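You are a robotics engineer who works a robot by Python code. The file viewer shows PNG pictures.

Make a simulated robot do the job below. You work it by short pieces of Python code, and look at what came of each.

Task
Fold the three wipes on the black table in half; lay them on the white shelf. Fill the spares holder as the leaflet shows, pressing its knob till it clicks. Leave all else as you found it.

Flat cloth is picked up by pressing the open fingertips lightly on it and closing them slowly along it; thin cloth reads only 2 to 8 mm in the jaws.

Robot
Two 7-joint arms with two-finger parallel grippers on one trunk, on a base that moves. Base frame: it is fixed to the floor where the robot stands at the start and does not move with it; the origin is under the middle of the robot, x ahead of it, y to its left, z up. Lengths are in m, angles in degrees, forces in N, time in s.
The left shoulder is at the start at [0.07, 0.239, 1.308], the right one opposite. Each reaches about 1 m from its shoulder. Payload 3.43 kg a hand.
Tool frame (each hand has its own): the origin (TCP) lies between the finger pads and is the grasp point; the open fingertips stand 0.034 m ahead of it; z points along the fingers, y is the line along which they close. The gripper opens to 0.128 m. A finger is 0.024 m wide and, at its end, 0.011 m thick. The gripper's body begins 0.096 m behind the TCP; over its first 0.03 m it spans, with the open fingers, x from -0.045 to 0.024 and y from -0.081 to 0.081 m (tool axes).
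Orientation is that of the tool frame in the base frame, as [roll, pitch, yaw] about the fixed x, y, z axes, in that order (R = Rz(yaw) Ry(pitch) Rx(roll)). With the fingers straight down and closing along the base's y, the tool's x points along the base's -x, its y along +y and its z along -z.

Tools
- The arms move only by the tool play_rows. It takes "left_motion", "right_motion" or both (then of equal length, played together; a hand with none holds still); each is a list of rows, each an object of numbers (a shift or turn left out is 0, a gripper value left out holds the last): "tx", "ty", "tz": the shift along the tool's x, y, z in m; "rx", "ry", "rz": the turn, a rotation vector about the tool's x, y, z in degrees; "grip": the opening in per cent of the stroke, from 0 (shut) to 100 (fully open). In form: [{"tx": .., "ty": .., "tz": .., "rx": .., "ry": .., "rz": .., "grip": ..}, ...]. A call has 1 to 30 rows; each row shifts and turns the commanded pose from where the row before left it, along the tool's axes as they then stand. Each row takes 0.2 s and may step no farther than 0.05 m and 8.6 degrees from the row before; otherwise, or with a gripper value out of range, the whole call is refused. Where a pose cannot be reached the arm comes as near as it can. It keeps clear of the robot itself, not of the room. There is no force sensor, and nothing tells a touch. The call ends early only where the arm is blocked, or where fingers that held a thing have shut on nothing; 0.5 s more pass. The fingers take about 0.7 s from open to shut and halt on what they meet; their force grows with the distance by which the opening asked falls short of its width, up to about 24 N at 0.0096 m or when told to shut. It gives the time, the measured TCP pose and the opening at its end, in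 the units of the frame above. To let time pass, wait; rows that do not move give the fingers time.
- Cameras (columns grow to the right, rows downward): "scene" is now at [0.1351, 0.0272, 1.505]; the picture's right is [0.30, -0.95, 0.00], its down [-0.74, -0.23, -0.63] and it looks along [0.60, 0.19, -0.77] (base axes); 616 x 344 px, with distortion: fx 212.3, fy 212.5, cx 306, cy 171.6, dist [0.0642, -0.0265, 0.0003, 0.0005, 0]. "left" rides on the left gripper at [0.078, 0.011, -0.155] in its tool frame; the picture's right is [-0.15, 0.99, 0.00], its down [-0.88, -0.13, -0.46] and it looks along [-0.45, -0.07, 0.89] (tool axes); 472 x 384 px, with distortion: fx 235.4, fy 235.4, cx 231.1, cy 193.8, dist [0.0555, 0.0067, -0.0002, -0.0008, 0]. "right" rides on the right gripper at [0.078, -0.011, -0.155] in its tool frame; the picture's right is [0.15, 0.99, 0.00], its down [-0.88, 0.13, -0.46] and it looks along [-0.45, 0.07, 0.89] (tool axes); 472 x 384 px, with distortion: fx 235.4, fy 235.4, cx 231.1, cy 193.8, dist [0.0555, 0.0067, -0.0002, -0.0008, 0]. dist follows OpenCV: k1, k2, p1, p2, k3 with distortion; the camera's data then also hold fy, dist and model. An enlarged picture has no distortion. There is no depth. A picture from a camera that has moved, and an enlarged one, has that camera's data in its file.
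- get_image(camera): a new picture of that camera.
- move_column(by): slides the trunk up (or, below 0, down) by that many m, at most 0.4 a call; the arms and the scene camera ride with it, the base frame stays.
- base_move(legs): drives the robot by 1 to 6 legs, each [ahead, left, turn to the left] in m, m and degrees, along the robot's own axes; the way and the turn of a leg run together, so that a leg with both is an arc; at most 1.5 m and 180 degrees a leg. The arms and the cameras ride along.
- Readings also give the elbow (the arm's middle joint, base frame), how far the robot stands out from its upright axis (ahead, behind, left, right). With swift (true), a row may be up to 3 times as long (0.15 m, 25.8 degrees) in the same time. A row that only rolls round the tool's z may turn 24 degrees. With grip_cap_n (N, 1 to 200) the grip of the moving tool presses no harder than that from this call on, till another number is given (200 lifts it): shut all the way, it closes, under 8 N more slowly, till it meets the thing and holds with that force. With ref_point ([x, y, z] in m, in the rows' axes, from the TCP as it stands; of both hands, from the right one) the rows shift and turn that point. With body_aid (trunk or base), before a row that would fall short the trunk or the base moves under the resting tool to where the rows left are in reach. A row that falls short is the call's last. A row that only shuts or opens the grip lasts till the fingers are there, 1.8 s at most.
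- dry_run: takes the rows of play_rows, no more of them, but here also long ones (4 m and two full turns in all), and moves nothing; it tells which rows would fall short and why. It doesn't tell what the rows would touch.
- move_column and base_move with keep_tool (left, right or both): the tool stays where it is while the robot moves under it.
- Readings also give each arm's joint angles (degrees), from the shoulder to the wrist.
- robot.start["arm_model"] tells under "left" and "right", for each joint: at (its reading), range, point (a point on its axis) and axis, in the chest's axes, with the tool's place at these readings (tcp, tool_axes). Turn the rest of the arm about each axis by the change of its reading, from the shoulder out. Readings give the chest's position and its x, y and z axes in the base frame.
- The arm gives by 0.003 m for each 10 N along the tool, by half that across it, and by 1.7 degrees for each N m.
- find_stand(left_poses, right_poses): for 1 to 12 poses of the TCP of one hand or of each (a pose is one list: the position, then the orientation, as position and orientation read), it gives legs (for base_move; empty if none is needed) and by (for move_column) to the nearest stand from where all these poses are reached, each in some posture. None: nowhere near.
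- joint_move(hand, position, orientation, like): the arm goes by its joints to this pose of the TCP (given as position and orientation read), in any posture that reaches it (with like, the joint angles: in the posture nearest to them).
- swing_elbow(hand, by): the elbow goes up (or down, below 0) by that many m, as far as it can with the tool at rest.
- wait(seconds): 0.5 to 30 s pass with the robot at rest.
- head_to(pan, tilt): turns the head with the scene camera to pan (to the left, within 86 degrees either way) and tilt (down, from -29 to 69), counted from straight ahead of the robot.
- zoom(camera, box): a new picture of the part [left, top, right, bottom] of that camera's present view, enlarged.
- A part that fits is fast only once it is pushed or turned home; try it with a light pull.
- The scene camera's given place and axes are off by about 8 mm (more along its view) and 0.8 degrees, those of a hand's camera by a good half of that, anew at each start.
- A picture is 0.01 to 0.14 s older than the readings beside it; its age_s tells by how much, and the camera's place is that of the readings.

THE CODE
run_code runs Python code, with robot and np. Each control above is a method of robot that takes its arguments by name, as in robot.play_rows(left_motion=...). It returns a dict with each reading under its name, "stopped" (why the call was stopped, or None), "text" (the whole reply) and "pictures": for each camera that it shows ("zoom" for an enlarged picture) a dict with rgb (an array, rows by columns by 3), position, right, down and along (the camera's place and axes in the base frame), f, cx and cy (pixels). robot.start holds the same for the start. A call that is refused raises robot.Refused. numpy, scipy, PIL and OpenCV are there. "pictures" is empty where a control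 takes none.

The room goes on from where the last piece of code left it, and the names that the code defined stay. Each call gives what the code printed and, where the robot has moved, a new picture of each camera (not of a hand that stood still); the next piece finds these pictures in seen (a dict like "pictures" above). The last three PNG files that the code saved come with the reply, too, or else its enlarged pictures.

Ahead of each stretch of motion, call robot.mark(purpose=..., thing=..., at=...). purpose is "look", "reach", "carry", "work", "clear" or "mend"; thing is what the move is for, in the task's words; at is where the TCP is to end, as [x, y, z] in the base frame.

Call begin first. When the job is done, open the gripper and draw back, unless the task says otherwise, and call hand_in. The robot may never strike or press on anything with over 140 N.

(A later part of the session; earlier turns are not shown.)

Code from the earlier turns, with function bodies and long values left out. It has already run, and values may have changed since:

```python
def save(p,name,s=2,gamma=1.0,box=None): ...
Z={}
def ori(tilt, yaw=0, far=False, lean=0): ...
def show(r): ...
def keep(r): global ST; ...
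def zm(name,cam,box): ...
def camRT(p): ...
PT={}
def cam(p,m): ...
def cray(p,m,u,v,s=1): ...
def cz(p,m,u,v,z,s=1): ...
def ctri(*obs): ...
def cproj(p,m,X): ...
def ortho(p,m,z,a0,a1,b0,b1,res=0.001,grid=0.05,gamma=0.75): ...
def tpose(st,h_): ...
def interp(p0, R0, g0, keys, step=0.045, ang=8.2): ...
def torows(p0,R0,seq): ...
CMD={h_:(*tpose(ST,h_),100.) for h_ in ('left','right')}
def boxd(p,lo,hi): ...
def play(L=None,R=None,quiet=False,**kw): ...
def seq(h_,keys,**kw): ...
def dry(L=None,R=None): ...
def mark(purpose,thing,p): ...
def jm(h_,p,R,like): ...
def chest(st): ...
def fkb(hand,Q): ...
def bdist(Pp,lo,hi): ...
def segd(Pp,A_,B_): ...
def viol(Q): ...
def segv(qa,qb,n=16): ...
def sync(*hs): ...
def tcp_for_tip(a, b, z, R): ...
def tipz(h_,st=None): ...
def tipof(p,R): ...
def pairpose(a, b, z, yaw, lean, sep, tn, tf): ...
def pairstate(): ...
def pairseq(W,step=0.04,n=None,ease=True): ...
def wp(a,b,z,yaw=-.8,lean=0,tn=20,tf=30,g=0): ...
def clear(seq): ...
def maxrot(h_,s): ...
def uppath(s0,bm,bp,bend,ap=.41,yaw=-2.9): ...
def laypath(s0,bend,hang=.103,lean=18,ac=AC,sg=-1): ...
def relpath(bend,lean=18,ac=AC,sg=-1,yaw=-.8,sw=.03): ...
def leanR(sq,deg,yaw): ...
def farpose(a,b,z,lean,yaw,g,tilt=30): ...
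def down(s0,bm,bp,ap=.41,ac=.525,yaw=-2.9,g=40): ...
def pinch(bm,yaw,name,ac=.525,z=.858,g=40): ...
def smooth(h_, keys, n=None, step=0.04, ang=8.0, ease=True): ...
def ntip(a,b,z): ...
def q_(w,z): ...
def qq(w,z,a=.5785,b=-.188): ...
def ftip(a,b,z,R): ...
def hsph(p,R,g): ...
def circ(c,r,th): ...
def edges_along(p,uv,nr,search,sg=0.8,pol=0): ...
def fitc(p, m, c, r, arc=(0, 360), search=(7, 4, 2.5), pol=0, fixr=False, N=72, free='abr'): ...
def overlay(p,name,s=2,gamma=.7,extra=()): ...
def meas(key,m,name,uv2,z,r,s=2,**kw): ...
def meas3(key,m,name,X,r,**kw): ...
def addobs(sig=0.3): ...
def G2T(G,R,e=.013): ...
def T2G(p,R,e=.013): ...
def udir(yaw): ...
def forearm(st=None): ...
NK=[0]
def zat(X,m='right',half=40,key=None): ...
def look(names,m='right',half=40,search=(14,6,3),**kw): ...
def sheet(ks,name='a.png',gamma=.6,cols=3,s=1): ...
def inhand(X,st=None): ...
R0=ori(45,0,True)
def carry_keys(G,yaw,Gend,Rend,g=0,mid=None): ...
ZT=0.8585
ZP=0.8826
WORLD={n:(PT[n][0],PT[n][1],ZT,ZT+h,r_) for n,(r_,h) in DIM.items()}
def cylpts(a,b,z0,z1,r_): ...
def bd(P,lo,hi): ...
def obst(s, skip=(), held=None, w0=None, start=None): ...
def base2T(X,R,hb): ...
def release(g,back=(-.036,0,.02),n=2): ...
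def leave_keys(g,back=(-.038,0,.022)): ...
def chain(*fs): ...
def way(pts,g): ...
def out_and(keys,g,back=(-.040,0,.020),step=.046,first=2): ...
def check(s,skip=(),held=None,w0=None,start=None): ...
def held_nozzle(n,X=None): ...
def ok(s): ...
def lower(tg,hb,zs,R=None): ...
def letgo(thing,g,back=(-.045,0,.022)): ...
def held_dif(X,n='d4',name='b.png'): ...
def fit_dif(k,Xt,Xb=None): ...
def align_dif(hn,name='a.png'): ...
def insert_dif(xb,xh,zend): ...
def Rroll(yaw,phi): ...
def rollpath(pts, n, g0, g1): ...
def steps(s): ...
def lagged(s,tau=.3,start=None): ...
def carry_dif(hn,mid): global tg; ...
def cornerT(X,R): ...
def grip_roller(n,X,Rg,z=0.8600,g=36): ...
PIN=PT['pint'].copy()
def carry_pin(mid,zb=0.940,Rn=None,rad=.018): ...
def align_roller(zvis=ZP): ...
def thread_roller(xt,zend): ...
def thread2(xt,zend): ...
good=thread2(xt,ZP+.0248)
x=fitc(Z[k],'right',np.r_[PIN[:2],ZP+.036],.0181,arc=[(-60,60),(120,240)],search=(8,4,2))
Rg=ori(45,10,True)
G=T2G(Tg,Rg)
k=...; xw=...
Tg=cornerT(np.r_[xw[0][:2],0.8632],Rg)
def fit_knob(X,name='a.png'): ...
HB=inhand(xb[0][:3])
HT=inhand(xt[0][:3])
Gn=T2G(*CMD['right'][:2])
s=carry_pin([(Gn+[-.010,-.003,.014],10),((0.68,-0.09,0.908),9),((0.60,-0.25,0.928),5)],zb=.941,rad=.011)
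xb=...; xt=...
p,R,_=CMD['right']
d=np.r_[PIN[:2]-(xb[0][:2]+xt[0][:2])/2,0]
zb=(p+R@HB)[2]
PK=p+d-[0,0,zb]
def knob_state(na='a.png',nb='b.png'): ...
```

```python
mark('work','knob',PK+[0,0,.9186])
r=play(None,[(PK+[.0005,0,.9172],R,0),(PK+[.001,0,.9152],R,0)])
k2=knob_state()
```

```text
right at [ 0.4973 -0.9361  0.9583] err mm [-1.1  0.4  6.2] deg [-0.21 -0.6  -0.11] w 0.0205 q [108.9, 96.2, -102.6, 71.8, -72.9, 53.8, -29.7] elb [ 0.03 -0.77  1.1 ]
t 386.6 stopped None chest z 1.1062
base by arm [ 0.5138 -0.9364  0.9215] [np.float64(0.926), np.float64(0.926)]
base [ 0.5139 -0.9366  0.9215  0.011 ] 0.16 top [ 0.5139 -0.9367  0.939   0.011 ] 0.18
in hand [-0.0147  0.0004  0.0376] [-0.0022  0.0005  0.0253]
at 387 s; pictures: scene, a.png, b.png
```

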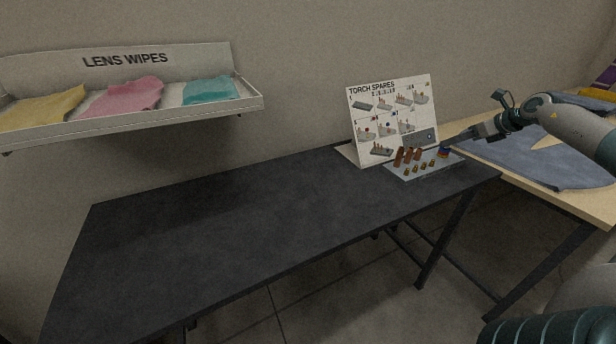

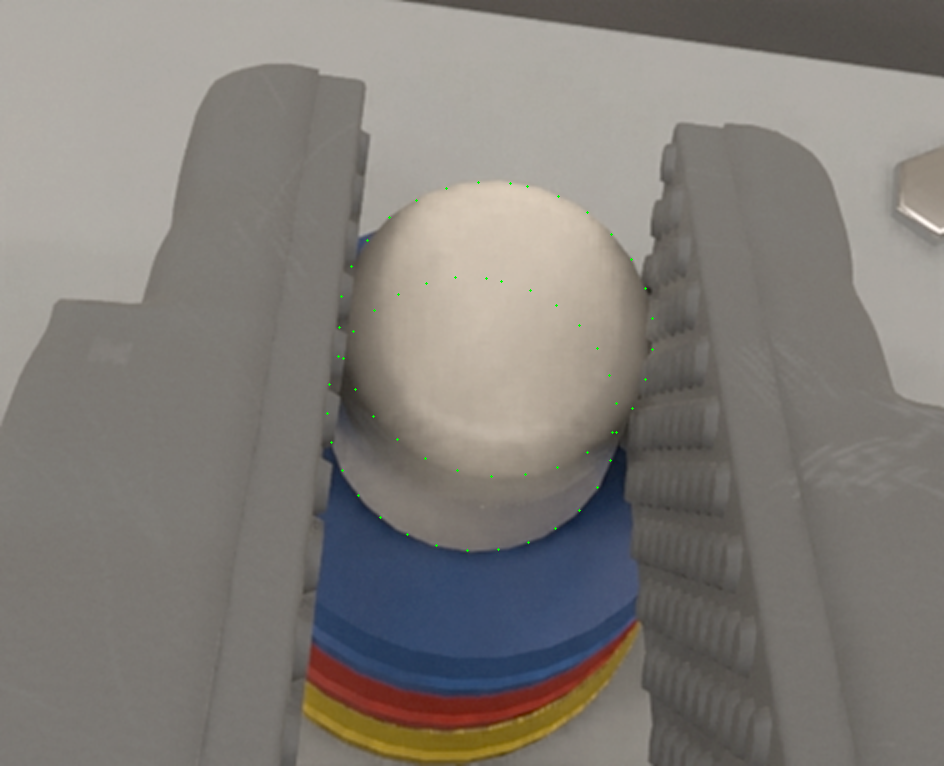

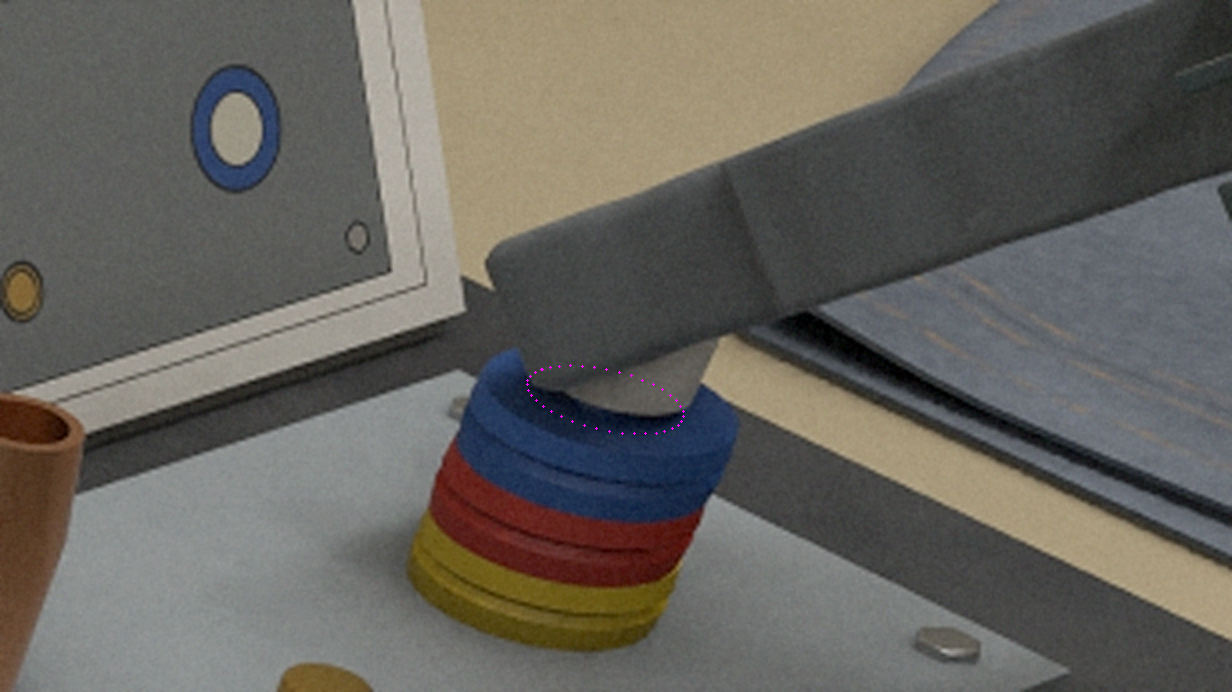

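```python
mark('work','knob',PK+[0,0,.9236])
r=play(None,[(PK+[.0003,0,.9195],R,0),(PK+[0,0,.9222],R,0),(PK+[-.0002,0,.9236],R,0)])
k2=knob_state()
```

```text
right at [ 0.4974 -0.9366  0.9605] err mm [ 0.2 -0.1 -0. ] deg [-0.  -0.1  0. ] w 0.0205 q [108.9, 96.1, -101.7, 71.7, -73.4, 55.2, -29.5] elb [ 0.03 -0.77  1.1 ]
t 388.0 stopped None chest z 1.106
base by arm [ 0.5136 -0.9367  0.9236] [np.float64(0.9281), np.float64(0.928)]
base [ 0.5136 -0.937   0.9236  0.011 ] 0.19 top [ 0.5137 -0.9372  0.9411  0.011 ] 0.21
in hand [-0.0148  0.0005  0.0375] [-0.0023  0.0006  0.0252]
at 388 s; pictures: scene, a.png, b.png
```

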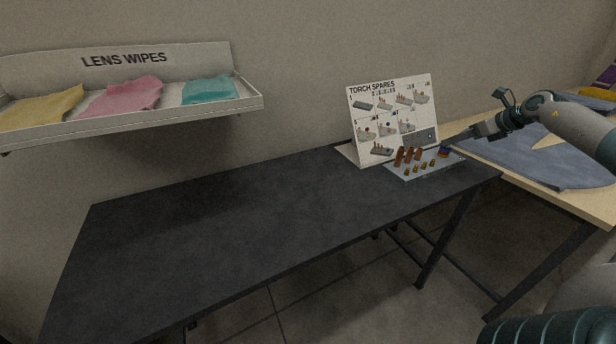

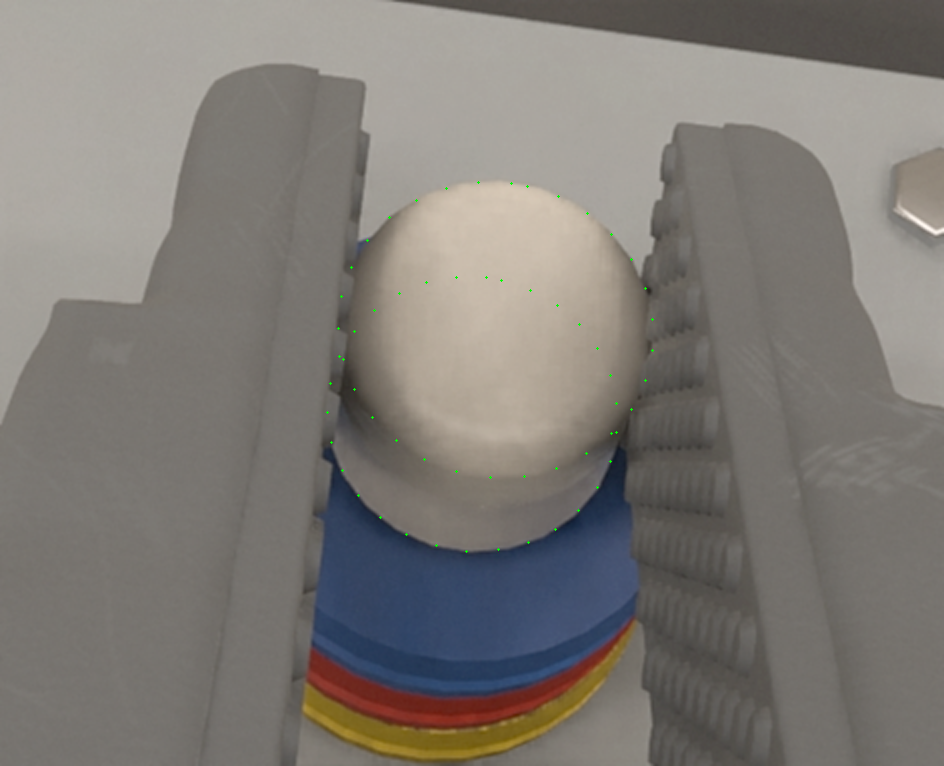

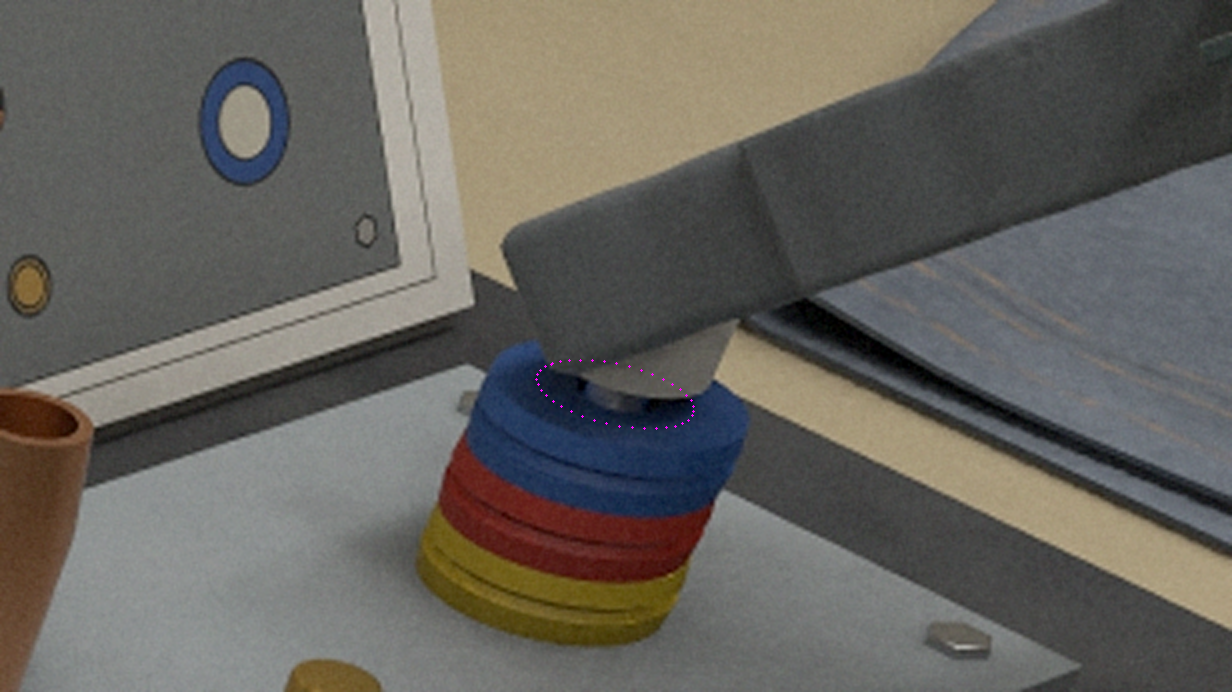

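```python
mark('work','knob',PK+[0,0,.9186])
zs=[(0,.930),(0,.9345),(0,.9345),(0,.930),(0,.925),(0,.921),(.0005,.917),(.0012,.9135),(.0018,.911),(.0018,.911)]
r=play(None,[(PK+[da,0,z],R,0) for da,z in zs])
k2=knob_state()
```

```text
right at [ 0.4974 -0.9365  0.9571] err mm [-1.8  0.   9.2] deg [-0.29 -0.9  -0.19] w 0.0205 q [107.5, 96.2, -101.9, 71.8, -72.4, 53.1, -30.0] elb [ 0.03 -0.77  1.1 ]
t 390.1 stopped None chest z 1.1063
base by arm [ 0.5141 -0.9368  0.9204] [np.float64(0.9248), np.float64(0.9249)]
base [ 0.5143 -0.937   0.9204  0.011 ] 0.14 top [ 0.5143 -0.9371  0.9379  0.011 ] 0.2
in hand [-0.0147  0.0003  0.0376] [-0.0021  0.0005  0.0255]
at 390 s; pictures: scene, right, a.png, b.png
```

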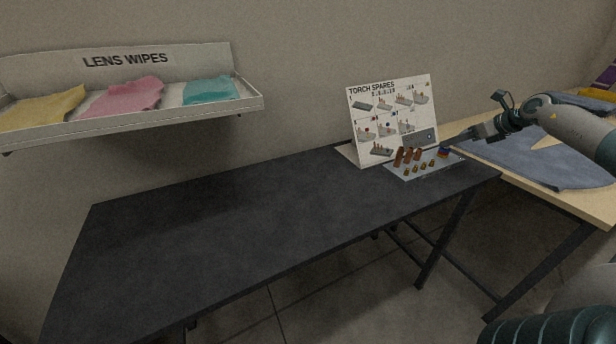

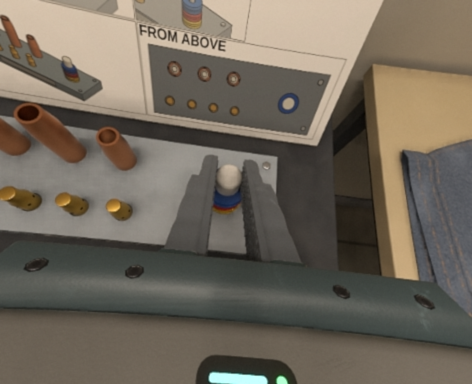

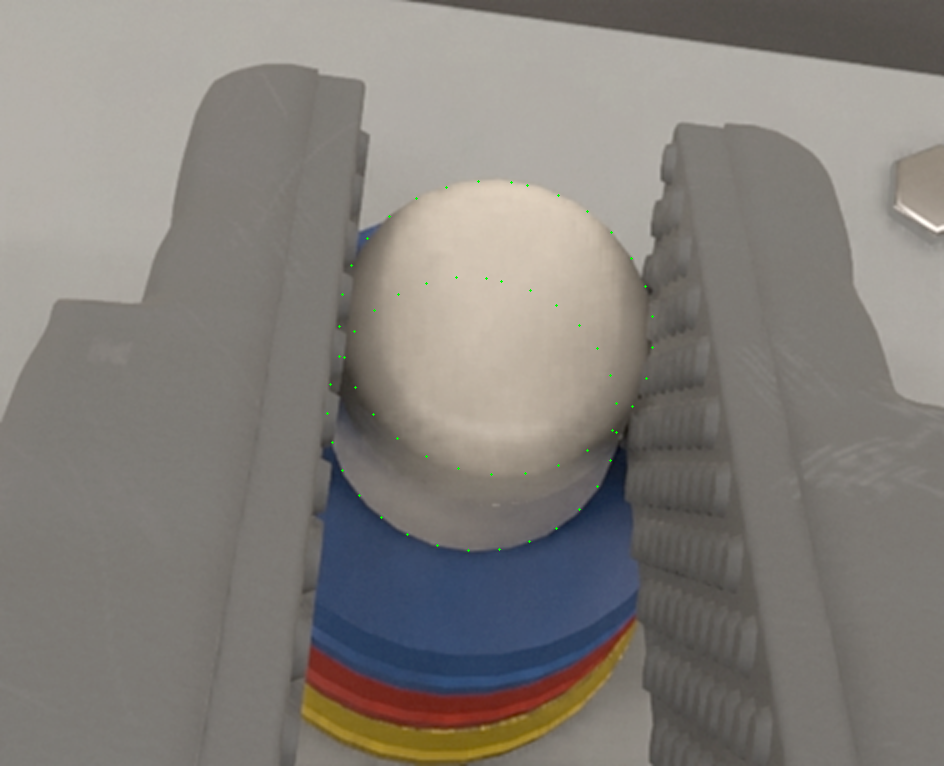

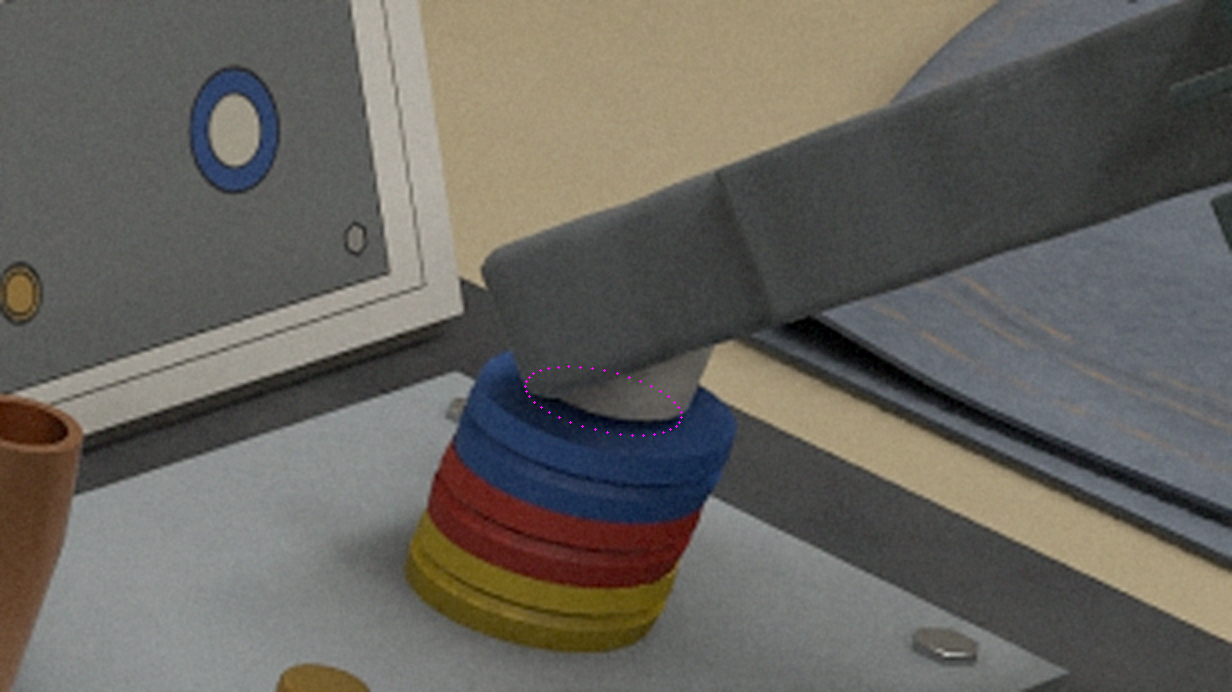

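```python
def gap(k,z0=.9212):
    P=Z[k];xb_=fitc(P,'scene',np.r_[PIN[:2],ZP],.0181,arc=(50,190),search=(5,3,2),fixr=True)[0]
    xk=fitc(P,'scene',np.r_[xb_[:2],z0],.011,arc=(120,200),search=(6,4,2),free='z');return round((xk[0][2]-ZP)*1000,2),xk[1]
sc=[k for k in Z if k[0]=='z' and k[1:].isdigit() and int(k[1:])>NK[0]-9 and Z[k]['rgb'].shape[1]==616];print(sc)
for k in sc[-4:]: print(k,gap(k,.9236 if k==sc[-2] else .9215))
mark('work','knob',PK+[0,0,.9218])
r=play(None,[(PK+[.001,0,.915],R,0),(PK+[.0003,0,.919],R,0),(PK+[0,0,.9208],R,0),(PK+[0,0,.9218],R,0)])
k2=knob_state();print(gap(k2))
```

```text
['z108', 'z110', 'z112', 'z114', 'z116']
z110 (np.float64(39.47), 0.26)
z112 (np.float64(39.27), 0.33)
z114 (np.float64(41.27), 0.11)
z116 (np.float64(38.56), 0.32)
right at [ 0.4978 -0.9367  0.9573] err mm [ 0.3 -0.2 -1.4] deg [-0.07  0.    0.03] w 0.0205 q [107.5, 96.1, -101.0, 71.7, -73.1, 54.7, -29.6] elb [ 0.03 -0.77  1.1 ]
t 391.2 stopped None chest z 1.1058
base by arm [ 0.5138 -0.9368  0.9204] [np.float64(0.9248), np.float64(0.9248)]
base [ 0.514  -0.9369  0.9204  0.011 ] 0.16 top [ 0.5142 -0.9369  0.9379  0.011 ] 0.26
in hand [-0.0147  0.0003  0.0376] [-0.0022  0.0003  0.0253]
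(np.float64(38.54), 0.32)
at 391 s; pictures: scene, a.png, b.png
```

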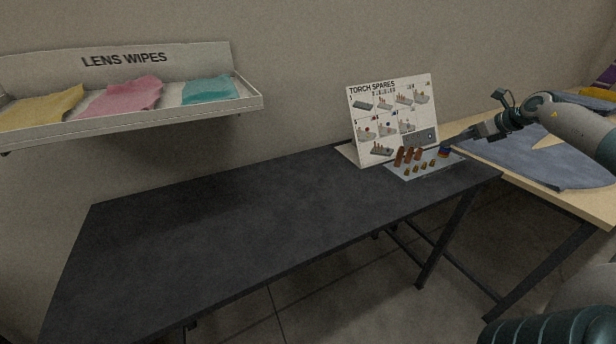

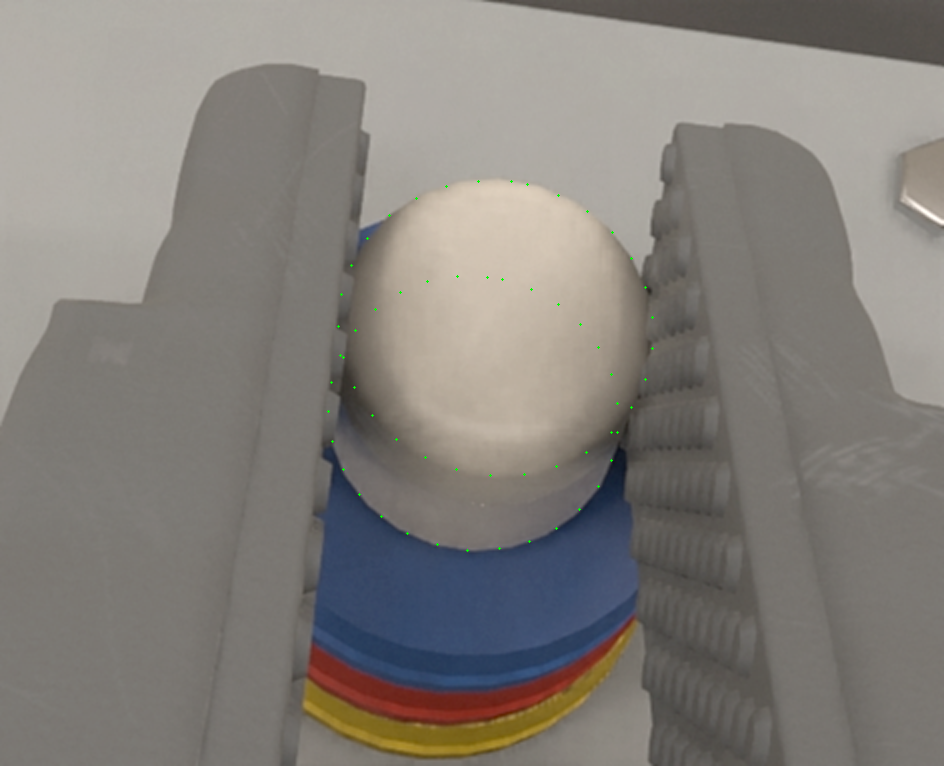

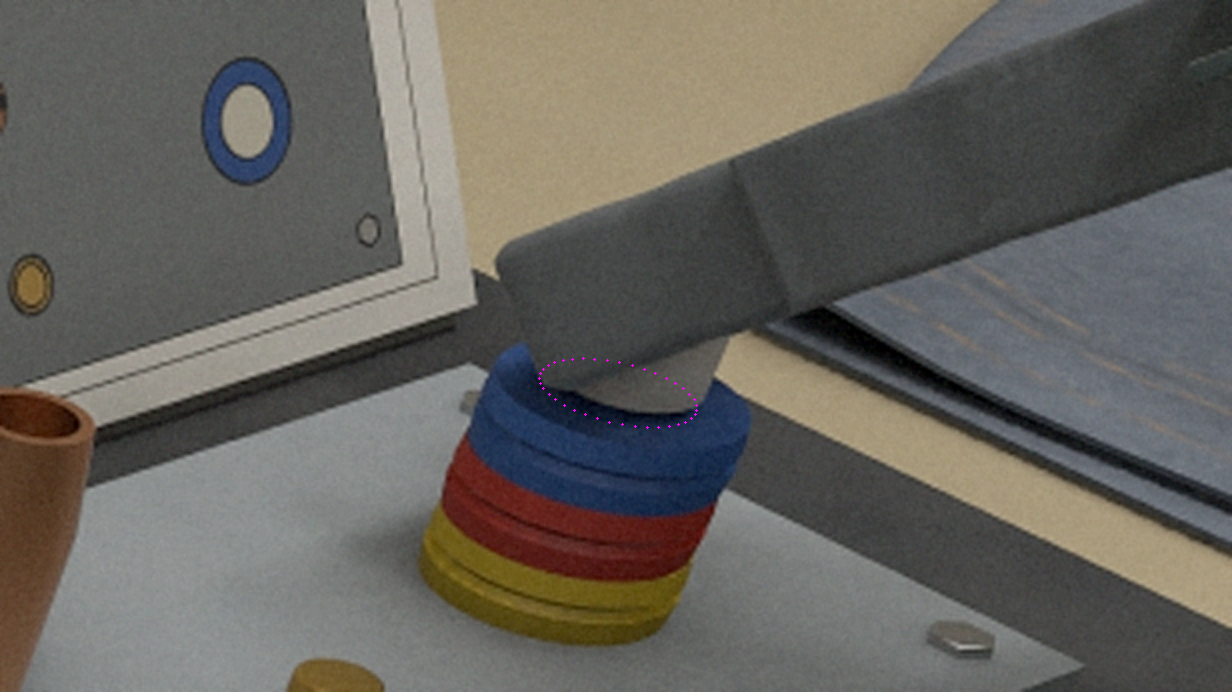

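```python
p0=PK+[0,0,.9206]
s=chain(lambda:[(p0,R,34)],lambda:smooth('right',[(p0+[-.03,0,.03],R,45),(p0+[-.085,.045,.065],R,65),(p0+[-.115,.10,.075],R,70)],step=.04))
WORLD['knob']=(PIN[0],PIN[1],.92,.941,.011)
check(s[1:],start=s[0])
if ok(s):
    mark('clear','knob',s[-1][0]);r=play(None,s)
    k=zat((0.51,-0.83,0.91),'scene',half=50);save(Z[k],'a.png',2,.8);KF=k
    pr=robot.get_image(camera='right')['pictures']['right'];save(pr,'b.png',2,.9)
    p=zm('W_end','scene',(0,50,250,140));save(p,'c.png',2,0.7)
    k=zat(PIN-[0,0,.006],'scene',half=26);print(gap(k))
```

```text
6 rows; shelf (0.534, 'b2', 5) (0.537, 'b2', 8)
  gaps {'pin': (17.8, 17.8, 0), 'stack': (11.1, 8.4, 0), 'knob': (11.1, 11.1, 0)}
dry: every row is in reach
right at [ 0.3819 -0.8368  1.0327] err mm [-0.6 -0.3  0.2] deg [-0.14  0.    0.36] w 0.0889 q [113.8, 112.6, -87.1, 102.6, -85.6, 71.8, -10.4] elb [-0.08 -0.75  1.05]
t 393.8 stopped None chest z 1.1062
(np.float64(38.53), 0.22)
at 394 s; pictures: scene, right, a.png, b.png, c.png
```

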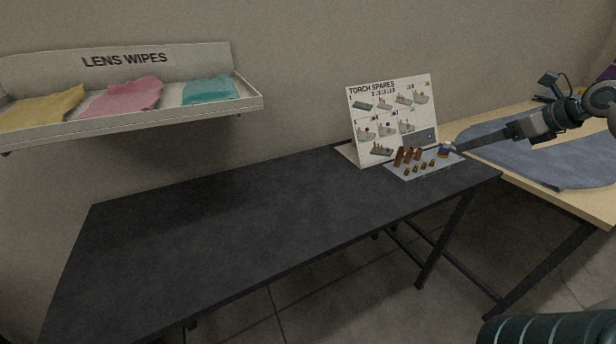

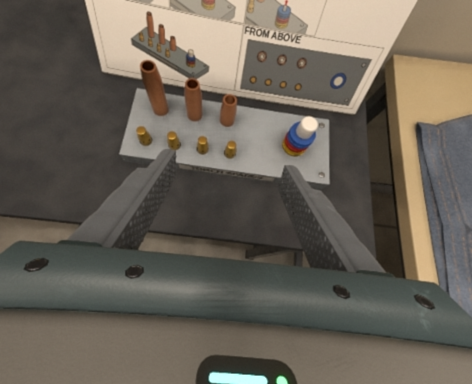

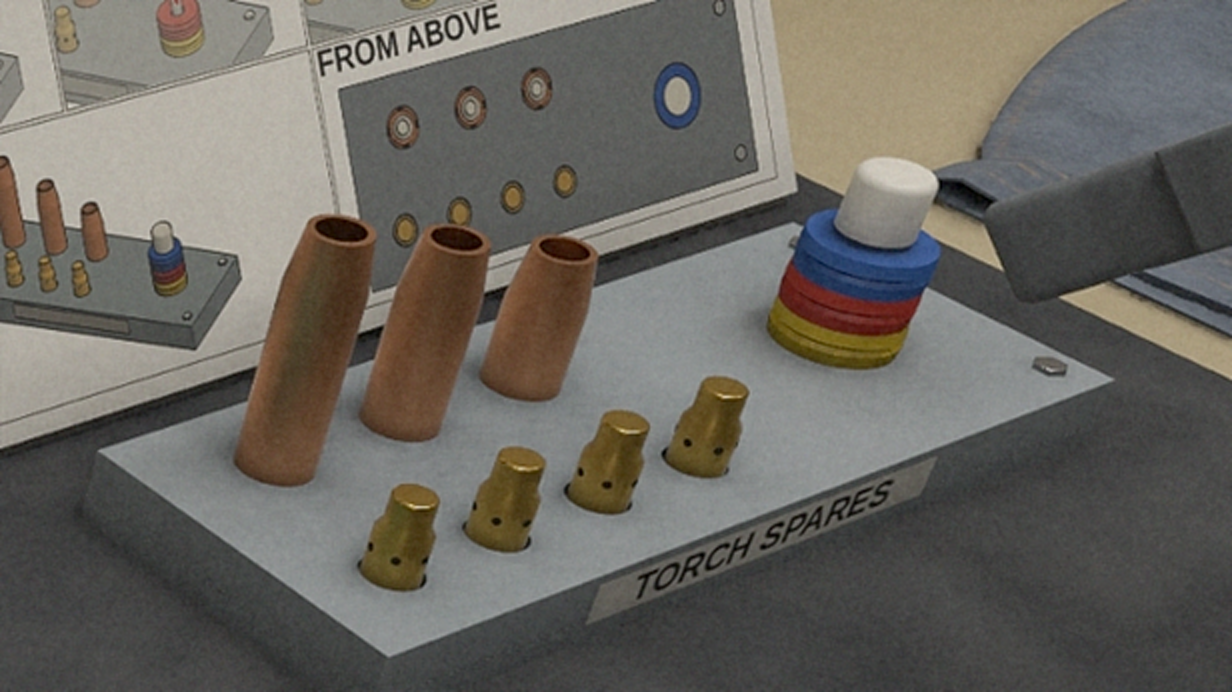

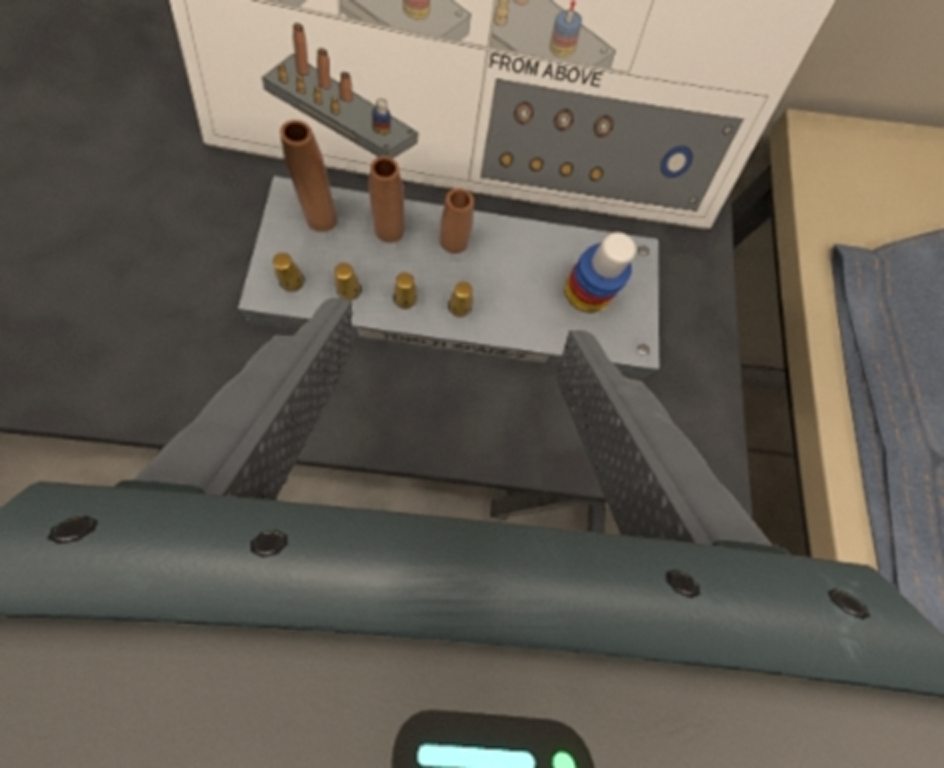

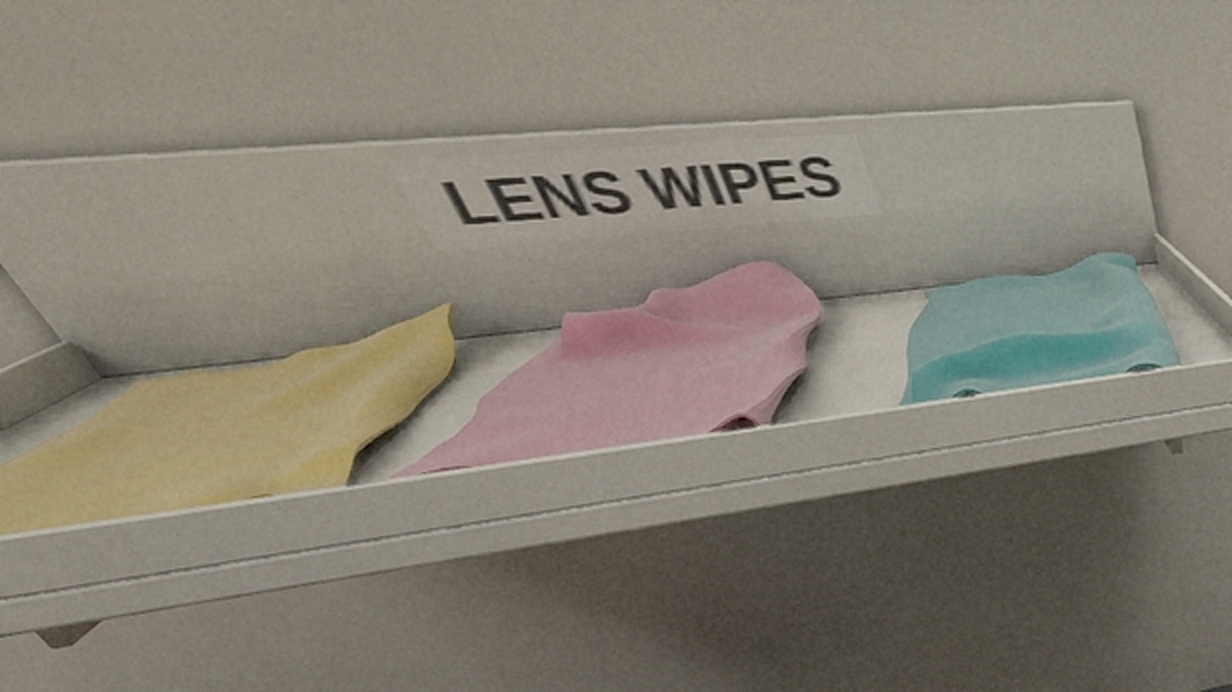

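```python
p=zm('Lfin','scene',(335,68,455,185));save(p,'a.png',2,.8)
for hn in ('h1','h2','h3','h4'):
    x=fitc(Z[KF],'scene',np.r_[PT[hn][:2],.9087],.006,search=(4,3,2),free='z');print(hn,'top z',x[0][2].round(4),x[1])
for pn,h in (('pg1',.078),('pg2',.0625),('pg3',.045)):
    x=fitc(Z[KF],'scene',np.r_[PT[pn][:2],ZP+h],.00685,search=(4,3,2),pol=1,free='z');print(pn,'height',round(x[0][2]-ZP,4),h,x[1])
show(ST)
```

```text
h1 top z 0.9085 0.17
h2 top z 0.9084 0.15
h3 top z 0.9088 0.39
h4 top z 0.9086 0.37
pg1 height 0.0787 0.078 0.4
pg2 height 0.0628 0.0625 0.23
pg3 height 0.0463 0.045 0.22
t 393.8 stopped None base [0.0453, -0.0908, 42.9] chest [-0.0262 -0.1011  1.1062]
  left [0.4207 0.2584 1.0205] z [ 0.344 -0.002 -0.939] y [0.005 1.    0.   ] w 0.0512 q [109.4, 74.5, -84.0, 137.7, -86.2, 93.5, -117.2] elb [0.18 0.54 1.16]
  right [ 0.3819 -0.8368  1.0327] z [ 0.708  0.003 -0.706] y [ 0.003 -1.    -0.001] w 0.0889 q [113.8, 112.6, -87.1, 102.6, -85.6, 71.8, -10.4] elb [-0.08 -0.75  1.05]
at 394 s; pictures: a.png
```

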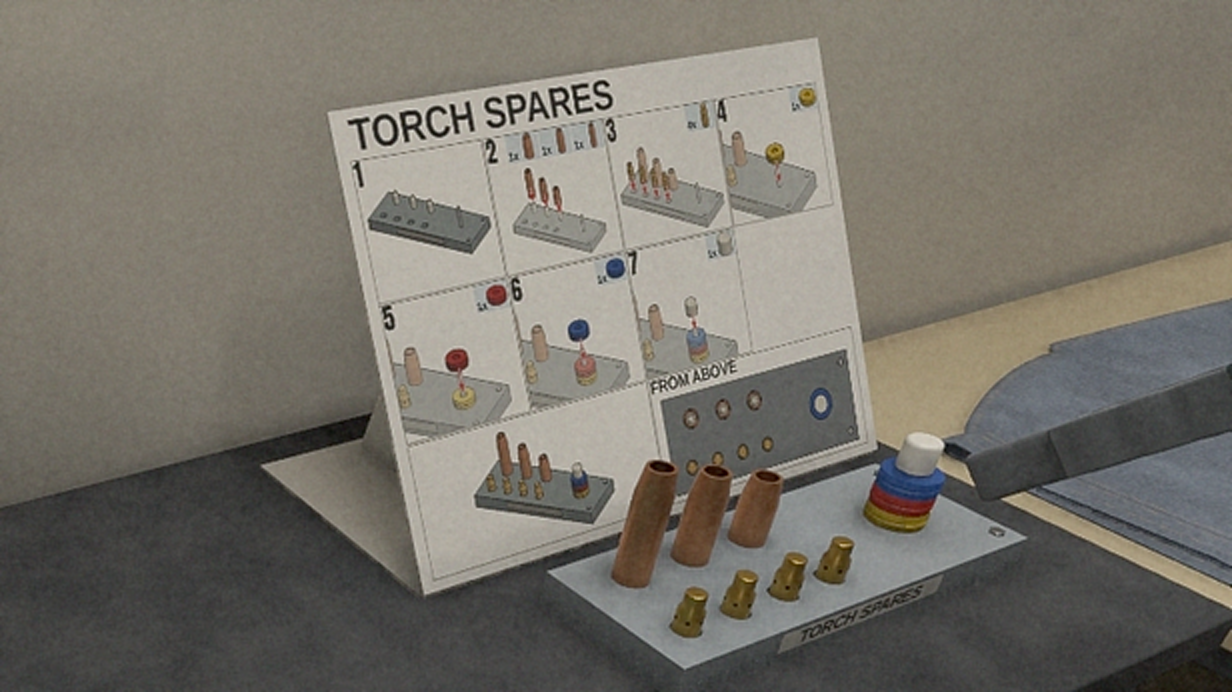

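Request:
hand_in()

```text
Handed in.
```

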